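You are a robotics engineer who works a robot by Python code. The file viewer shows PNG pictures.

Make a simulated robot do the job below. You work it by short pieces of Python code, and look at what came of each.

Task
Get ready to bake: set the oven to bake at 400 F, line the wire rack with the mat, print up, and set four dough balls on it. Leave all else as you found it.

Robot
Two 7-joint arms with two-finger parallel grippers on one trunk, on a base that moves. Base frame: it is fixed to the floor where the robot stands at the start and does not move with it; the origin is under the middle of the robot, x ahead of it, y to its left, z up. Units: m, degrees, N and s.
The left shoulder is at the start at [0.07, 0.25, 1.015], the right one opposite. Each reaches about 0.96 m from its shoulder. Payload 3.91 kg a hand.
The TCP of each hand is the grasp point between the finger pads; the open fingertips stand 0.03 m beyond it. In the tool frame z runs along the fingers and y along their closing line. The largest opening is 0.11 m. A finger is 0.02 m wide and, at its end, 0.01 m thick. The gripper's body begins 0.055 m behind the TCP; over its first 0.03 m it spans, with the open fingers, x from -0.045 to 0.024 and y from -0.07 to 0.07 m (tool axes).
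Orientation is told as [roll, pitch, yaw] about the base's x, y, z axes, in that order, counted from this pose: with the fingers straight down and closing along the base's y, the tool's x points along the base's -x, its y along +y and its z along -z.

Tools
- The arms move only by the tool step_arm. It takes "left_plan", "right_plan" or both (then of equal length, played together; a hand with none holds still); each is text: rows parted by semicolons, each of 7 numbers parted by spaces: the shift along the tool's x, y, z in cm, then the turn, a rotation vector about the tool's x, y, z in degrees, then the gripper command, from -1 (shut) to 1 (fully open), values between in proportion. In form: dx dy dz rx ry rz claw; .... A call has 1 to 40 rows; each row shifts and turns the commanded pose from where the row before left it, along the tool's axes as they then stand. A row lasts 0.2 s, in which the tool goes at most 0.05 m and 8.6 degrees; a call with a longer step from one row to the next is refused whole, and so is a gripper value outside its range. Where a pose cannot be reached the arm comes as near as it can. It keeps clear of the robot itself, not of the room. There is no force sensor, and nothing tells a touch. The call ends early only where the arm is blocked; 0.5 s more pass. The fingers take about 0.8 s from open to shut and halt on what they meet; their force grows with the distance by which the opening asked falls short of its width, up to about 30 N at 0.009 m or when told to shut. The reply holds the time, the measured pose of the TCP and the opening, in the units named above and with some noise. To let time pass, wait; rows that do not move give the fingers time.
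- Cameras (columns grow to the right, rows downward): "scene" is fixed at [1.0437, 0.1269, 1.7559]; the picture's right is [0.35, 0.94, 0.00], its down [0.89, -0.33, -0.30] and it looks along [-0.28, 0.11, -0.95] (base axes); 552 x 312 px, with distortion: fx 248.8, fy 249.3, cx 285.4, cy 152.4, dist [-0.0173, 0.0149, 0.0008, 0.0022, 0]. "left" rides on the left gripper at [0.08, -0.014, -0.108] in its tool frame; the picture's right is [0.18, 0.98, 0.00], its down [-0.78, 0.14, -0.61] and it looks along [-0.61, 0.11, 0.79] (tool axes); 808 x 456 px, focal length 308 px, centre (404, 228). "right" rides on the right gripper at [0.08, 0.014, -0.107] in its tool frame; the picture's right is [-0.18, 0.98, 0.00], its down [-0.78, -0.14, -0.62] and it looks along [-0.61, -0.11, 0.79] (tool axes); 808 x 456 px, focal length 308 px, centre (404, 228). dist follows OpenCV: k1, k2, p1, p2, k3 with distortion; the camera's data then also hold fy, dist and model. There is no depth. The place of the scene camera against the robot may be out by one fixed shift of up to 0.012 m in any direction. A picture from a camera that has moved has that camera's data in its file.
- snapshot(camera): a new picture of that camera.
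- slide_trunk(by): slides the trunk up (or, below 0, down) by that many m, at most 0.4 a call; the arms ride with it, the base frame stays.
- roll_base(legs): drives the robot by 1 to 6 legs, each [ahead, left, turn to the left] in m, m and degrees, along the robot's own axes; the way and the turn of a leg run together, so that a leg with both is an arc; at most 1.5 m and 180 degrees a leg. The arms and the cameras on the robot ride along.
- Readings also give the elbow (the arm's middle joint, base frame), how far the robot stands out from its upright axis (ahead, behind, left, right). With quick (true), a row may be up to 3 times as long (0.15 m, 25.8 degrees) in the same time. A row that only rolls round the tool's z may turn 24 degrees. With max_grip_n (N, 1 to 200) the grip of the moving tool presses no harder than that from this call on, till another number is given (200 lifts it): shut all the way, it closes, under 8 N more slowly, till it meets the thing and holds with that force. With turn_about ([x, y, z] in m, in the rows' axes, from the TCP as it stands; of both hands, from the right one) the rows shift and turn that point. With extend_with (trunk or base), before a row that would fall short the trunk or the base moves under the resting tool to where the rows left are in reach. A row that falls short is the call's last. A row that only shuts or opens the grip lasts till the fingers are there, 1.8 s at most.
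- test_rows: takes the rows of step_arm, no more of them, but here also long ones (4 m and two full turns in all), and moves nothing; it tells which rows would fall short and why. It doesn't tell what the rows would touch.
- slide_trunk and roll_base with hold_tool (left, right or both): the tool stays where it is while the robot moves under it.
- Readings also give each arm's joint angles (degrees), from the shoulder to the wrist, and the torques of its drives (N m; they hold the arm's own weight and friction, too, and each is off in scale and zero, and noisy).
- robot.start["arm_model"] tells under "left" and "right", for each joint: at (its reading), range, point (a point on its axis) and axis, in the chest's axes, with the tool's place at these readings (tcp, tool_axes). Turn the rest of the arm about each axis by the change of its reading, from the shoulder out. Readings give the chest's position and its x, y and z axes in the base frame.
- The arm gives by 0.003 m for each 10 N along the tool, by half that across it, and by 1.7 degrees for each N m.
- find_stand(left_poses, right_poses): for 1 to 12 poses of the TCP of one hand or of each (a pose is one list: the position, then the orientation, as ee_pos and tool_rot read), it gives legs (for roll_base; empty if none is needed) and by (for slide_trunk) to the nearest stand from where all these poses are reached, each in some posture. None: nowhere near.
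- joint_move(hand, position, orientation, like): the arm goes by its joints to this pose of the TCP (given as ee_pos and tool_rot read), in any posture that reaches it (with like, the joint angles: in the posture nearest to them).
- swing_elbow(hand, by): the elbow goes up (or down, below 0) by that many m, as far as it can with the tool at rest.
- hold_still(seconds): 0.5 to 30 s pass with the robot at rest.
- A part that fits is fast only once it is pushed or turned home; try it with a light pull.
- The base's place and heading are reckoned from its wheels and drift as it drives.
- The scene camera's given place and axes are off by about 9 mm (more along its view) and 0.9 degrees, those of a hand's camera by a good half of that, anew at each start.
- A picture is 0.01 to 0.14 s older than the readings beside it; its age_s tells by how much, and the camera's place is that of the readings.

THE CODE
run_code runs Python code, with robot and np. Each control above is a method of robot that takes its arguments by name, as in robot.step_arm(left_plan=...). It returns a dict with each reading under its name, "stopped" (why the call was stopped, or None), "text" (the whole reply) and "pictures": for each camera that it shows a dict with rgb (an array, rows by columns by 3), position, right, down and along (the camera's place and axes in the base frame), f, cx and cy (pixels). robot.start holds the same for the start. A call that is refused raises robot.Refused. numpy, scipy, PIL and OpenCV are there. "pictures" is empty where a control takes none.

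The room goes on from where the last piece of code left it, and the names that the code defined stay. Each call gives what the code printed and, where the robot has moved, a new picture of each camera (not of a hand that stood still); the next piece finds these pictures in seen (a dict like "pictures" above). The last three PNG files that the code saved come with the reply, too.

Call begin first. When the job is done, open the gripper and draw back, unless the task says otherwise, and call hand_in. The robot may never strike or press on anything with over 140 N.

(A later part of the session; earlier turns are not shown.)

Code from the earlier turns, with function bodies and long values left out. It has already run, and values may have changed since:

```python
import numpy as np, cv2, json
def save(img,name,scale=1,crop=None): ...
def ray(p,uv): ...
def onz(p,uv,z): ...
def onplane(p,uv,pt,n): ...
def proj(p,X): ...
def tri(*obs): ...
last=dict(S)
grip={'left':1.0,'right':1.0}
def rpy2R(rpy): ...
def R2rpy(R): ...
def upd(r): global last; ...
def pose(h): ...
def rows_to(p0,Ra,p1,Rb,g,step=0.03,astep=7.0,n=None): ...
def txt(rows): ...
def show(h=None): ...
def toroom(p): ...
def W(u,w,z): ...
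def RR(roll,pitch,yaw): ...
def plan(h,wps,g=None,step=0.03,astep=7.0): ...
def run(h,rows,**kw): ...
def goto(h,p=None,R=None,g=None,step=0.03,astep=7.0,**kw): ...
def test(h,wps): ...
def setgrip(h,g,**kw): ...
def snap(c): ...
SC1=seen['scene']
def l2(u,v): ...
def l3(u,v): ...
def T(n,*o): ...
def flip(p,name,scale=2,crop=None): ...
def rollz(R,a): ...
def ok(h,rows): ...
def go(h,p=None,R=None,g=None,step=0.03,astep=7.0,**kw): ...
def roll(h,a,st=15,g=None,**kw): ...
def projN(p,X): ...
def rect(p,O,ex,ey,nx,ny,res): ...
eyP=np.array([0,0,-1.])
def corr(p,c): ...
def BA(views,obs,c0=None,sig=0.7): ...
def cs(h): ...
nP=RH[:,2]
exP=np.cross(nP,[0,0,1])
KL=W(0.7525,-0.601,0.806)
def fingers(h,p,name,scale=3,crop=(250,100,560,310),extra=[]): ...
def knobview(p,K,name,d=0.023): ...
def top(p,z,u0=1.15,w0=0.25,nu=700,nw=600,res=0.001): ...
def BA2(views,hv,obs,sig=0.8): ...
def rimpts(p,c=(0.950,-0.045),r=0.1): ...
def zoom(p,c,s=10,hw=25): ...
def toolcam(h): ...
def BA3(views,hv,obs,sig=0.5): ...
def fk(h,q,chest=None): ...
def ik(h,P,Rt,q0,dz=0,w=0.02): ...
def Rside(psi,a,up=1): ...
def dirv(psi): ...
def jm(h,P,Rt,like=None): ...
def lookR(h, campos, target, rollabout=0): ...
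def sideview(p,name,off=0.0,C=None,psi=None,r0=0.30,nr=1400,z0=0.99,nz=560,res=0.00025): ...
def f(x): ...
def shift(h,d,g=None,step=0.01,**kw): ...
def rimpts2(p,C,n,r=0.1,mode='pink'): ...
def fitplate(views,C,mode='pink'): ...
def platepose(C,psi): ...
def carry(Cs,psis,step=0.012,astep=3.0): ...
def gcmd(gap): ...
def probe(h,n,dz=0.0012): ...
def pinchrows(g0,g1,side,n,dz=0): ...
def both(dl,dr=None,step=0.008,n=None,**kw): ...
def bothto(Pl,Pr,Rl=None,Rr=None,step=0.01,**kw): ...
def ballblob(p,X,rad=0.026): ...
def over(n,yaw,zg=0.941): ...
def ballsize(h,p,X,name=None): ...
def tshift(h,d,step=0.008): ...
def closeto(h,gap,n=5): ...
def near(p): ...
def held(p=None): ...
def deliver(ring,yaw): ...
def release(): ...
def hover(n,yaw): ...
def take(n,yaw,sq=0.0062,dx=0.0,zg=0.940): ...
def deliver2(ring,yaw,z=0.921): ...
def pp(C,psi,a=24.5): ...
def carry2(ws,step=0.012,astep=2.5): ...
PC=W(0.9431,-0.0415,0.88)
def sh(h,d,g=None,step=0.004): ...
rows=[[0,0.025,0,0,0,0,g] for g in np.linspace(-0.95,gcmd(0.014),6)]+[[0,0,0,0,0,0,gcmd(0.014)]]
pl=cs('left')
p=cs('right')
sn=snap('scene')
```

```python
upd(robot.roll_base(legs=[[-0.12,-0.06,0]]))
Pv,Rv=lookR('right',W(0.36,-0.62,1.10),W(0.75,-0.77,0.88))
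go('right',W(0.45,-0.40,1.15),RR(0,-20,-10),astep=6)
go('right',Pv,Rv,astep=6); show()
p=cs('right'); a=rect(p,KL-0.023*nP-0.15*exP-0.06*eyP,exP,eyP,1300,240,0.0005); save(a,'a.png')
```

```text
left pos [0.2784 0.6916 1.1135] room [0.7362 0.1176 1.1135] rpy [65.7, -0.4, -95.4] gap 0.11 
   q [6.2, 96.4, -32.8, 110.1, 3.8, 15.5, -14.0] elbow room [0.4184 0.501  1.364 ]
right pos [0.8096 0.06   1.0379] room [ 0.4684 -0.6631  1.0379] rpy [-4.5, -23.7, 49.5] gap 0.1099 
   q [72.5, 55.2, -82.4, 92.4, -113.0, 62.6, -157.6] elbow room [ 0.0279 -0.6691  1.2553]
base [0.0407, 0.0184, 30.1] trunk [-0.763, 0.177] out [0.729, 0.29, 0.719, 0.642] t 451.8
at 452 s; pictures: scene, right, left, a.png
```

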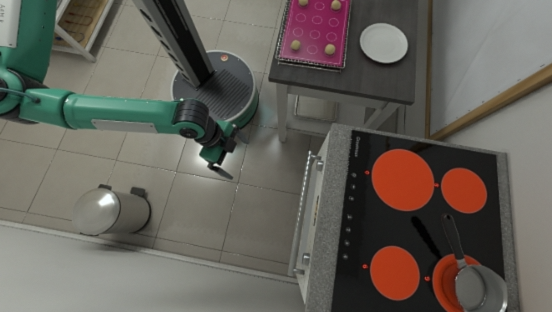

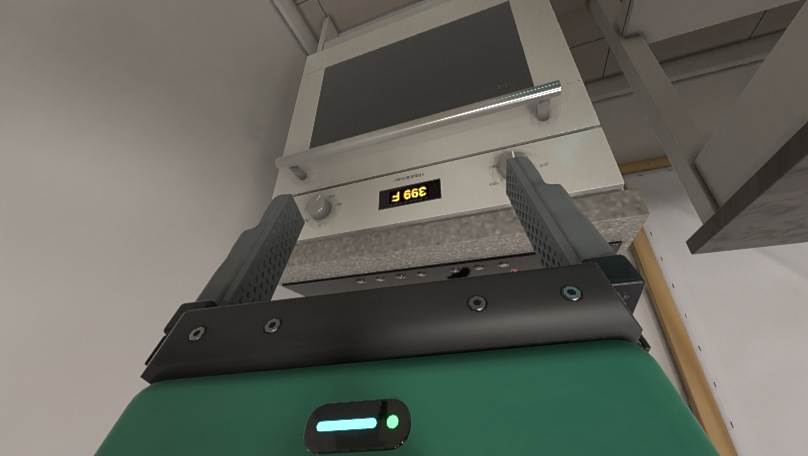

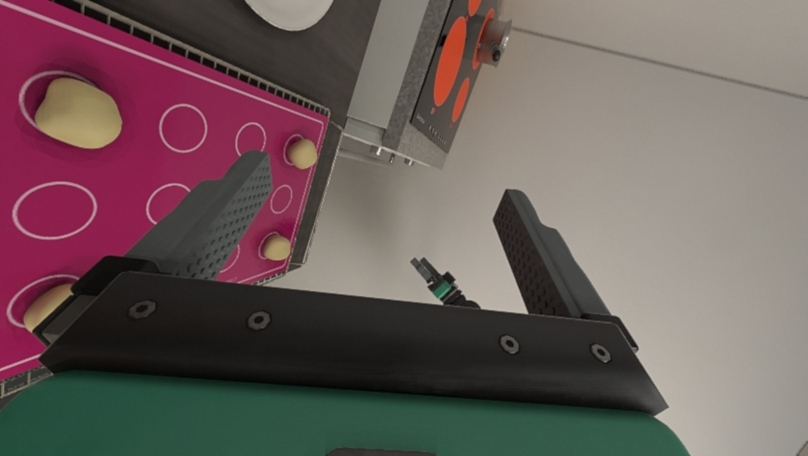

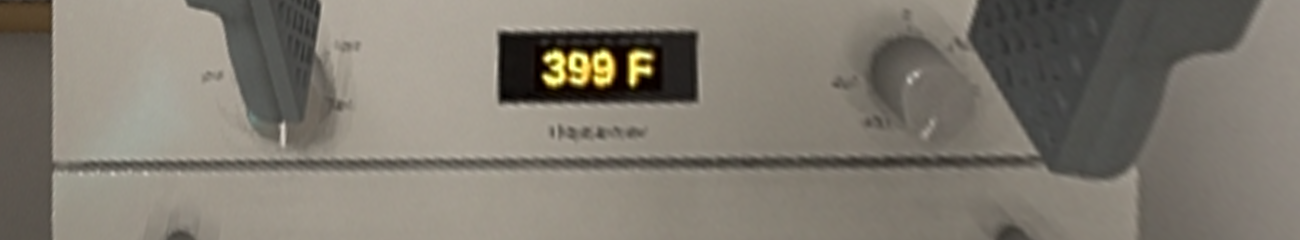

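Request:
hand_in()

```text
Handed in.
```

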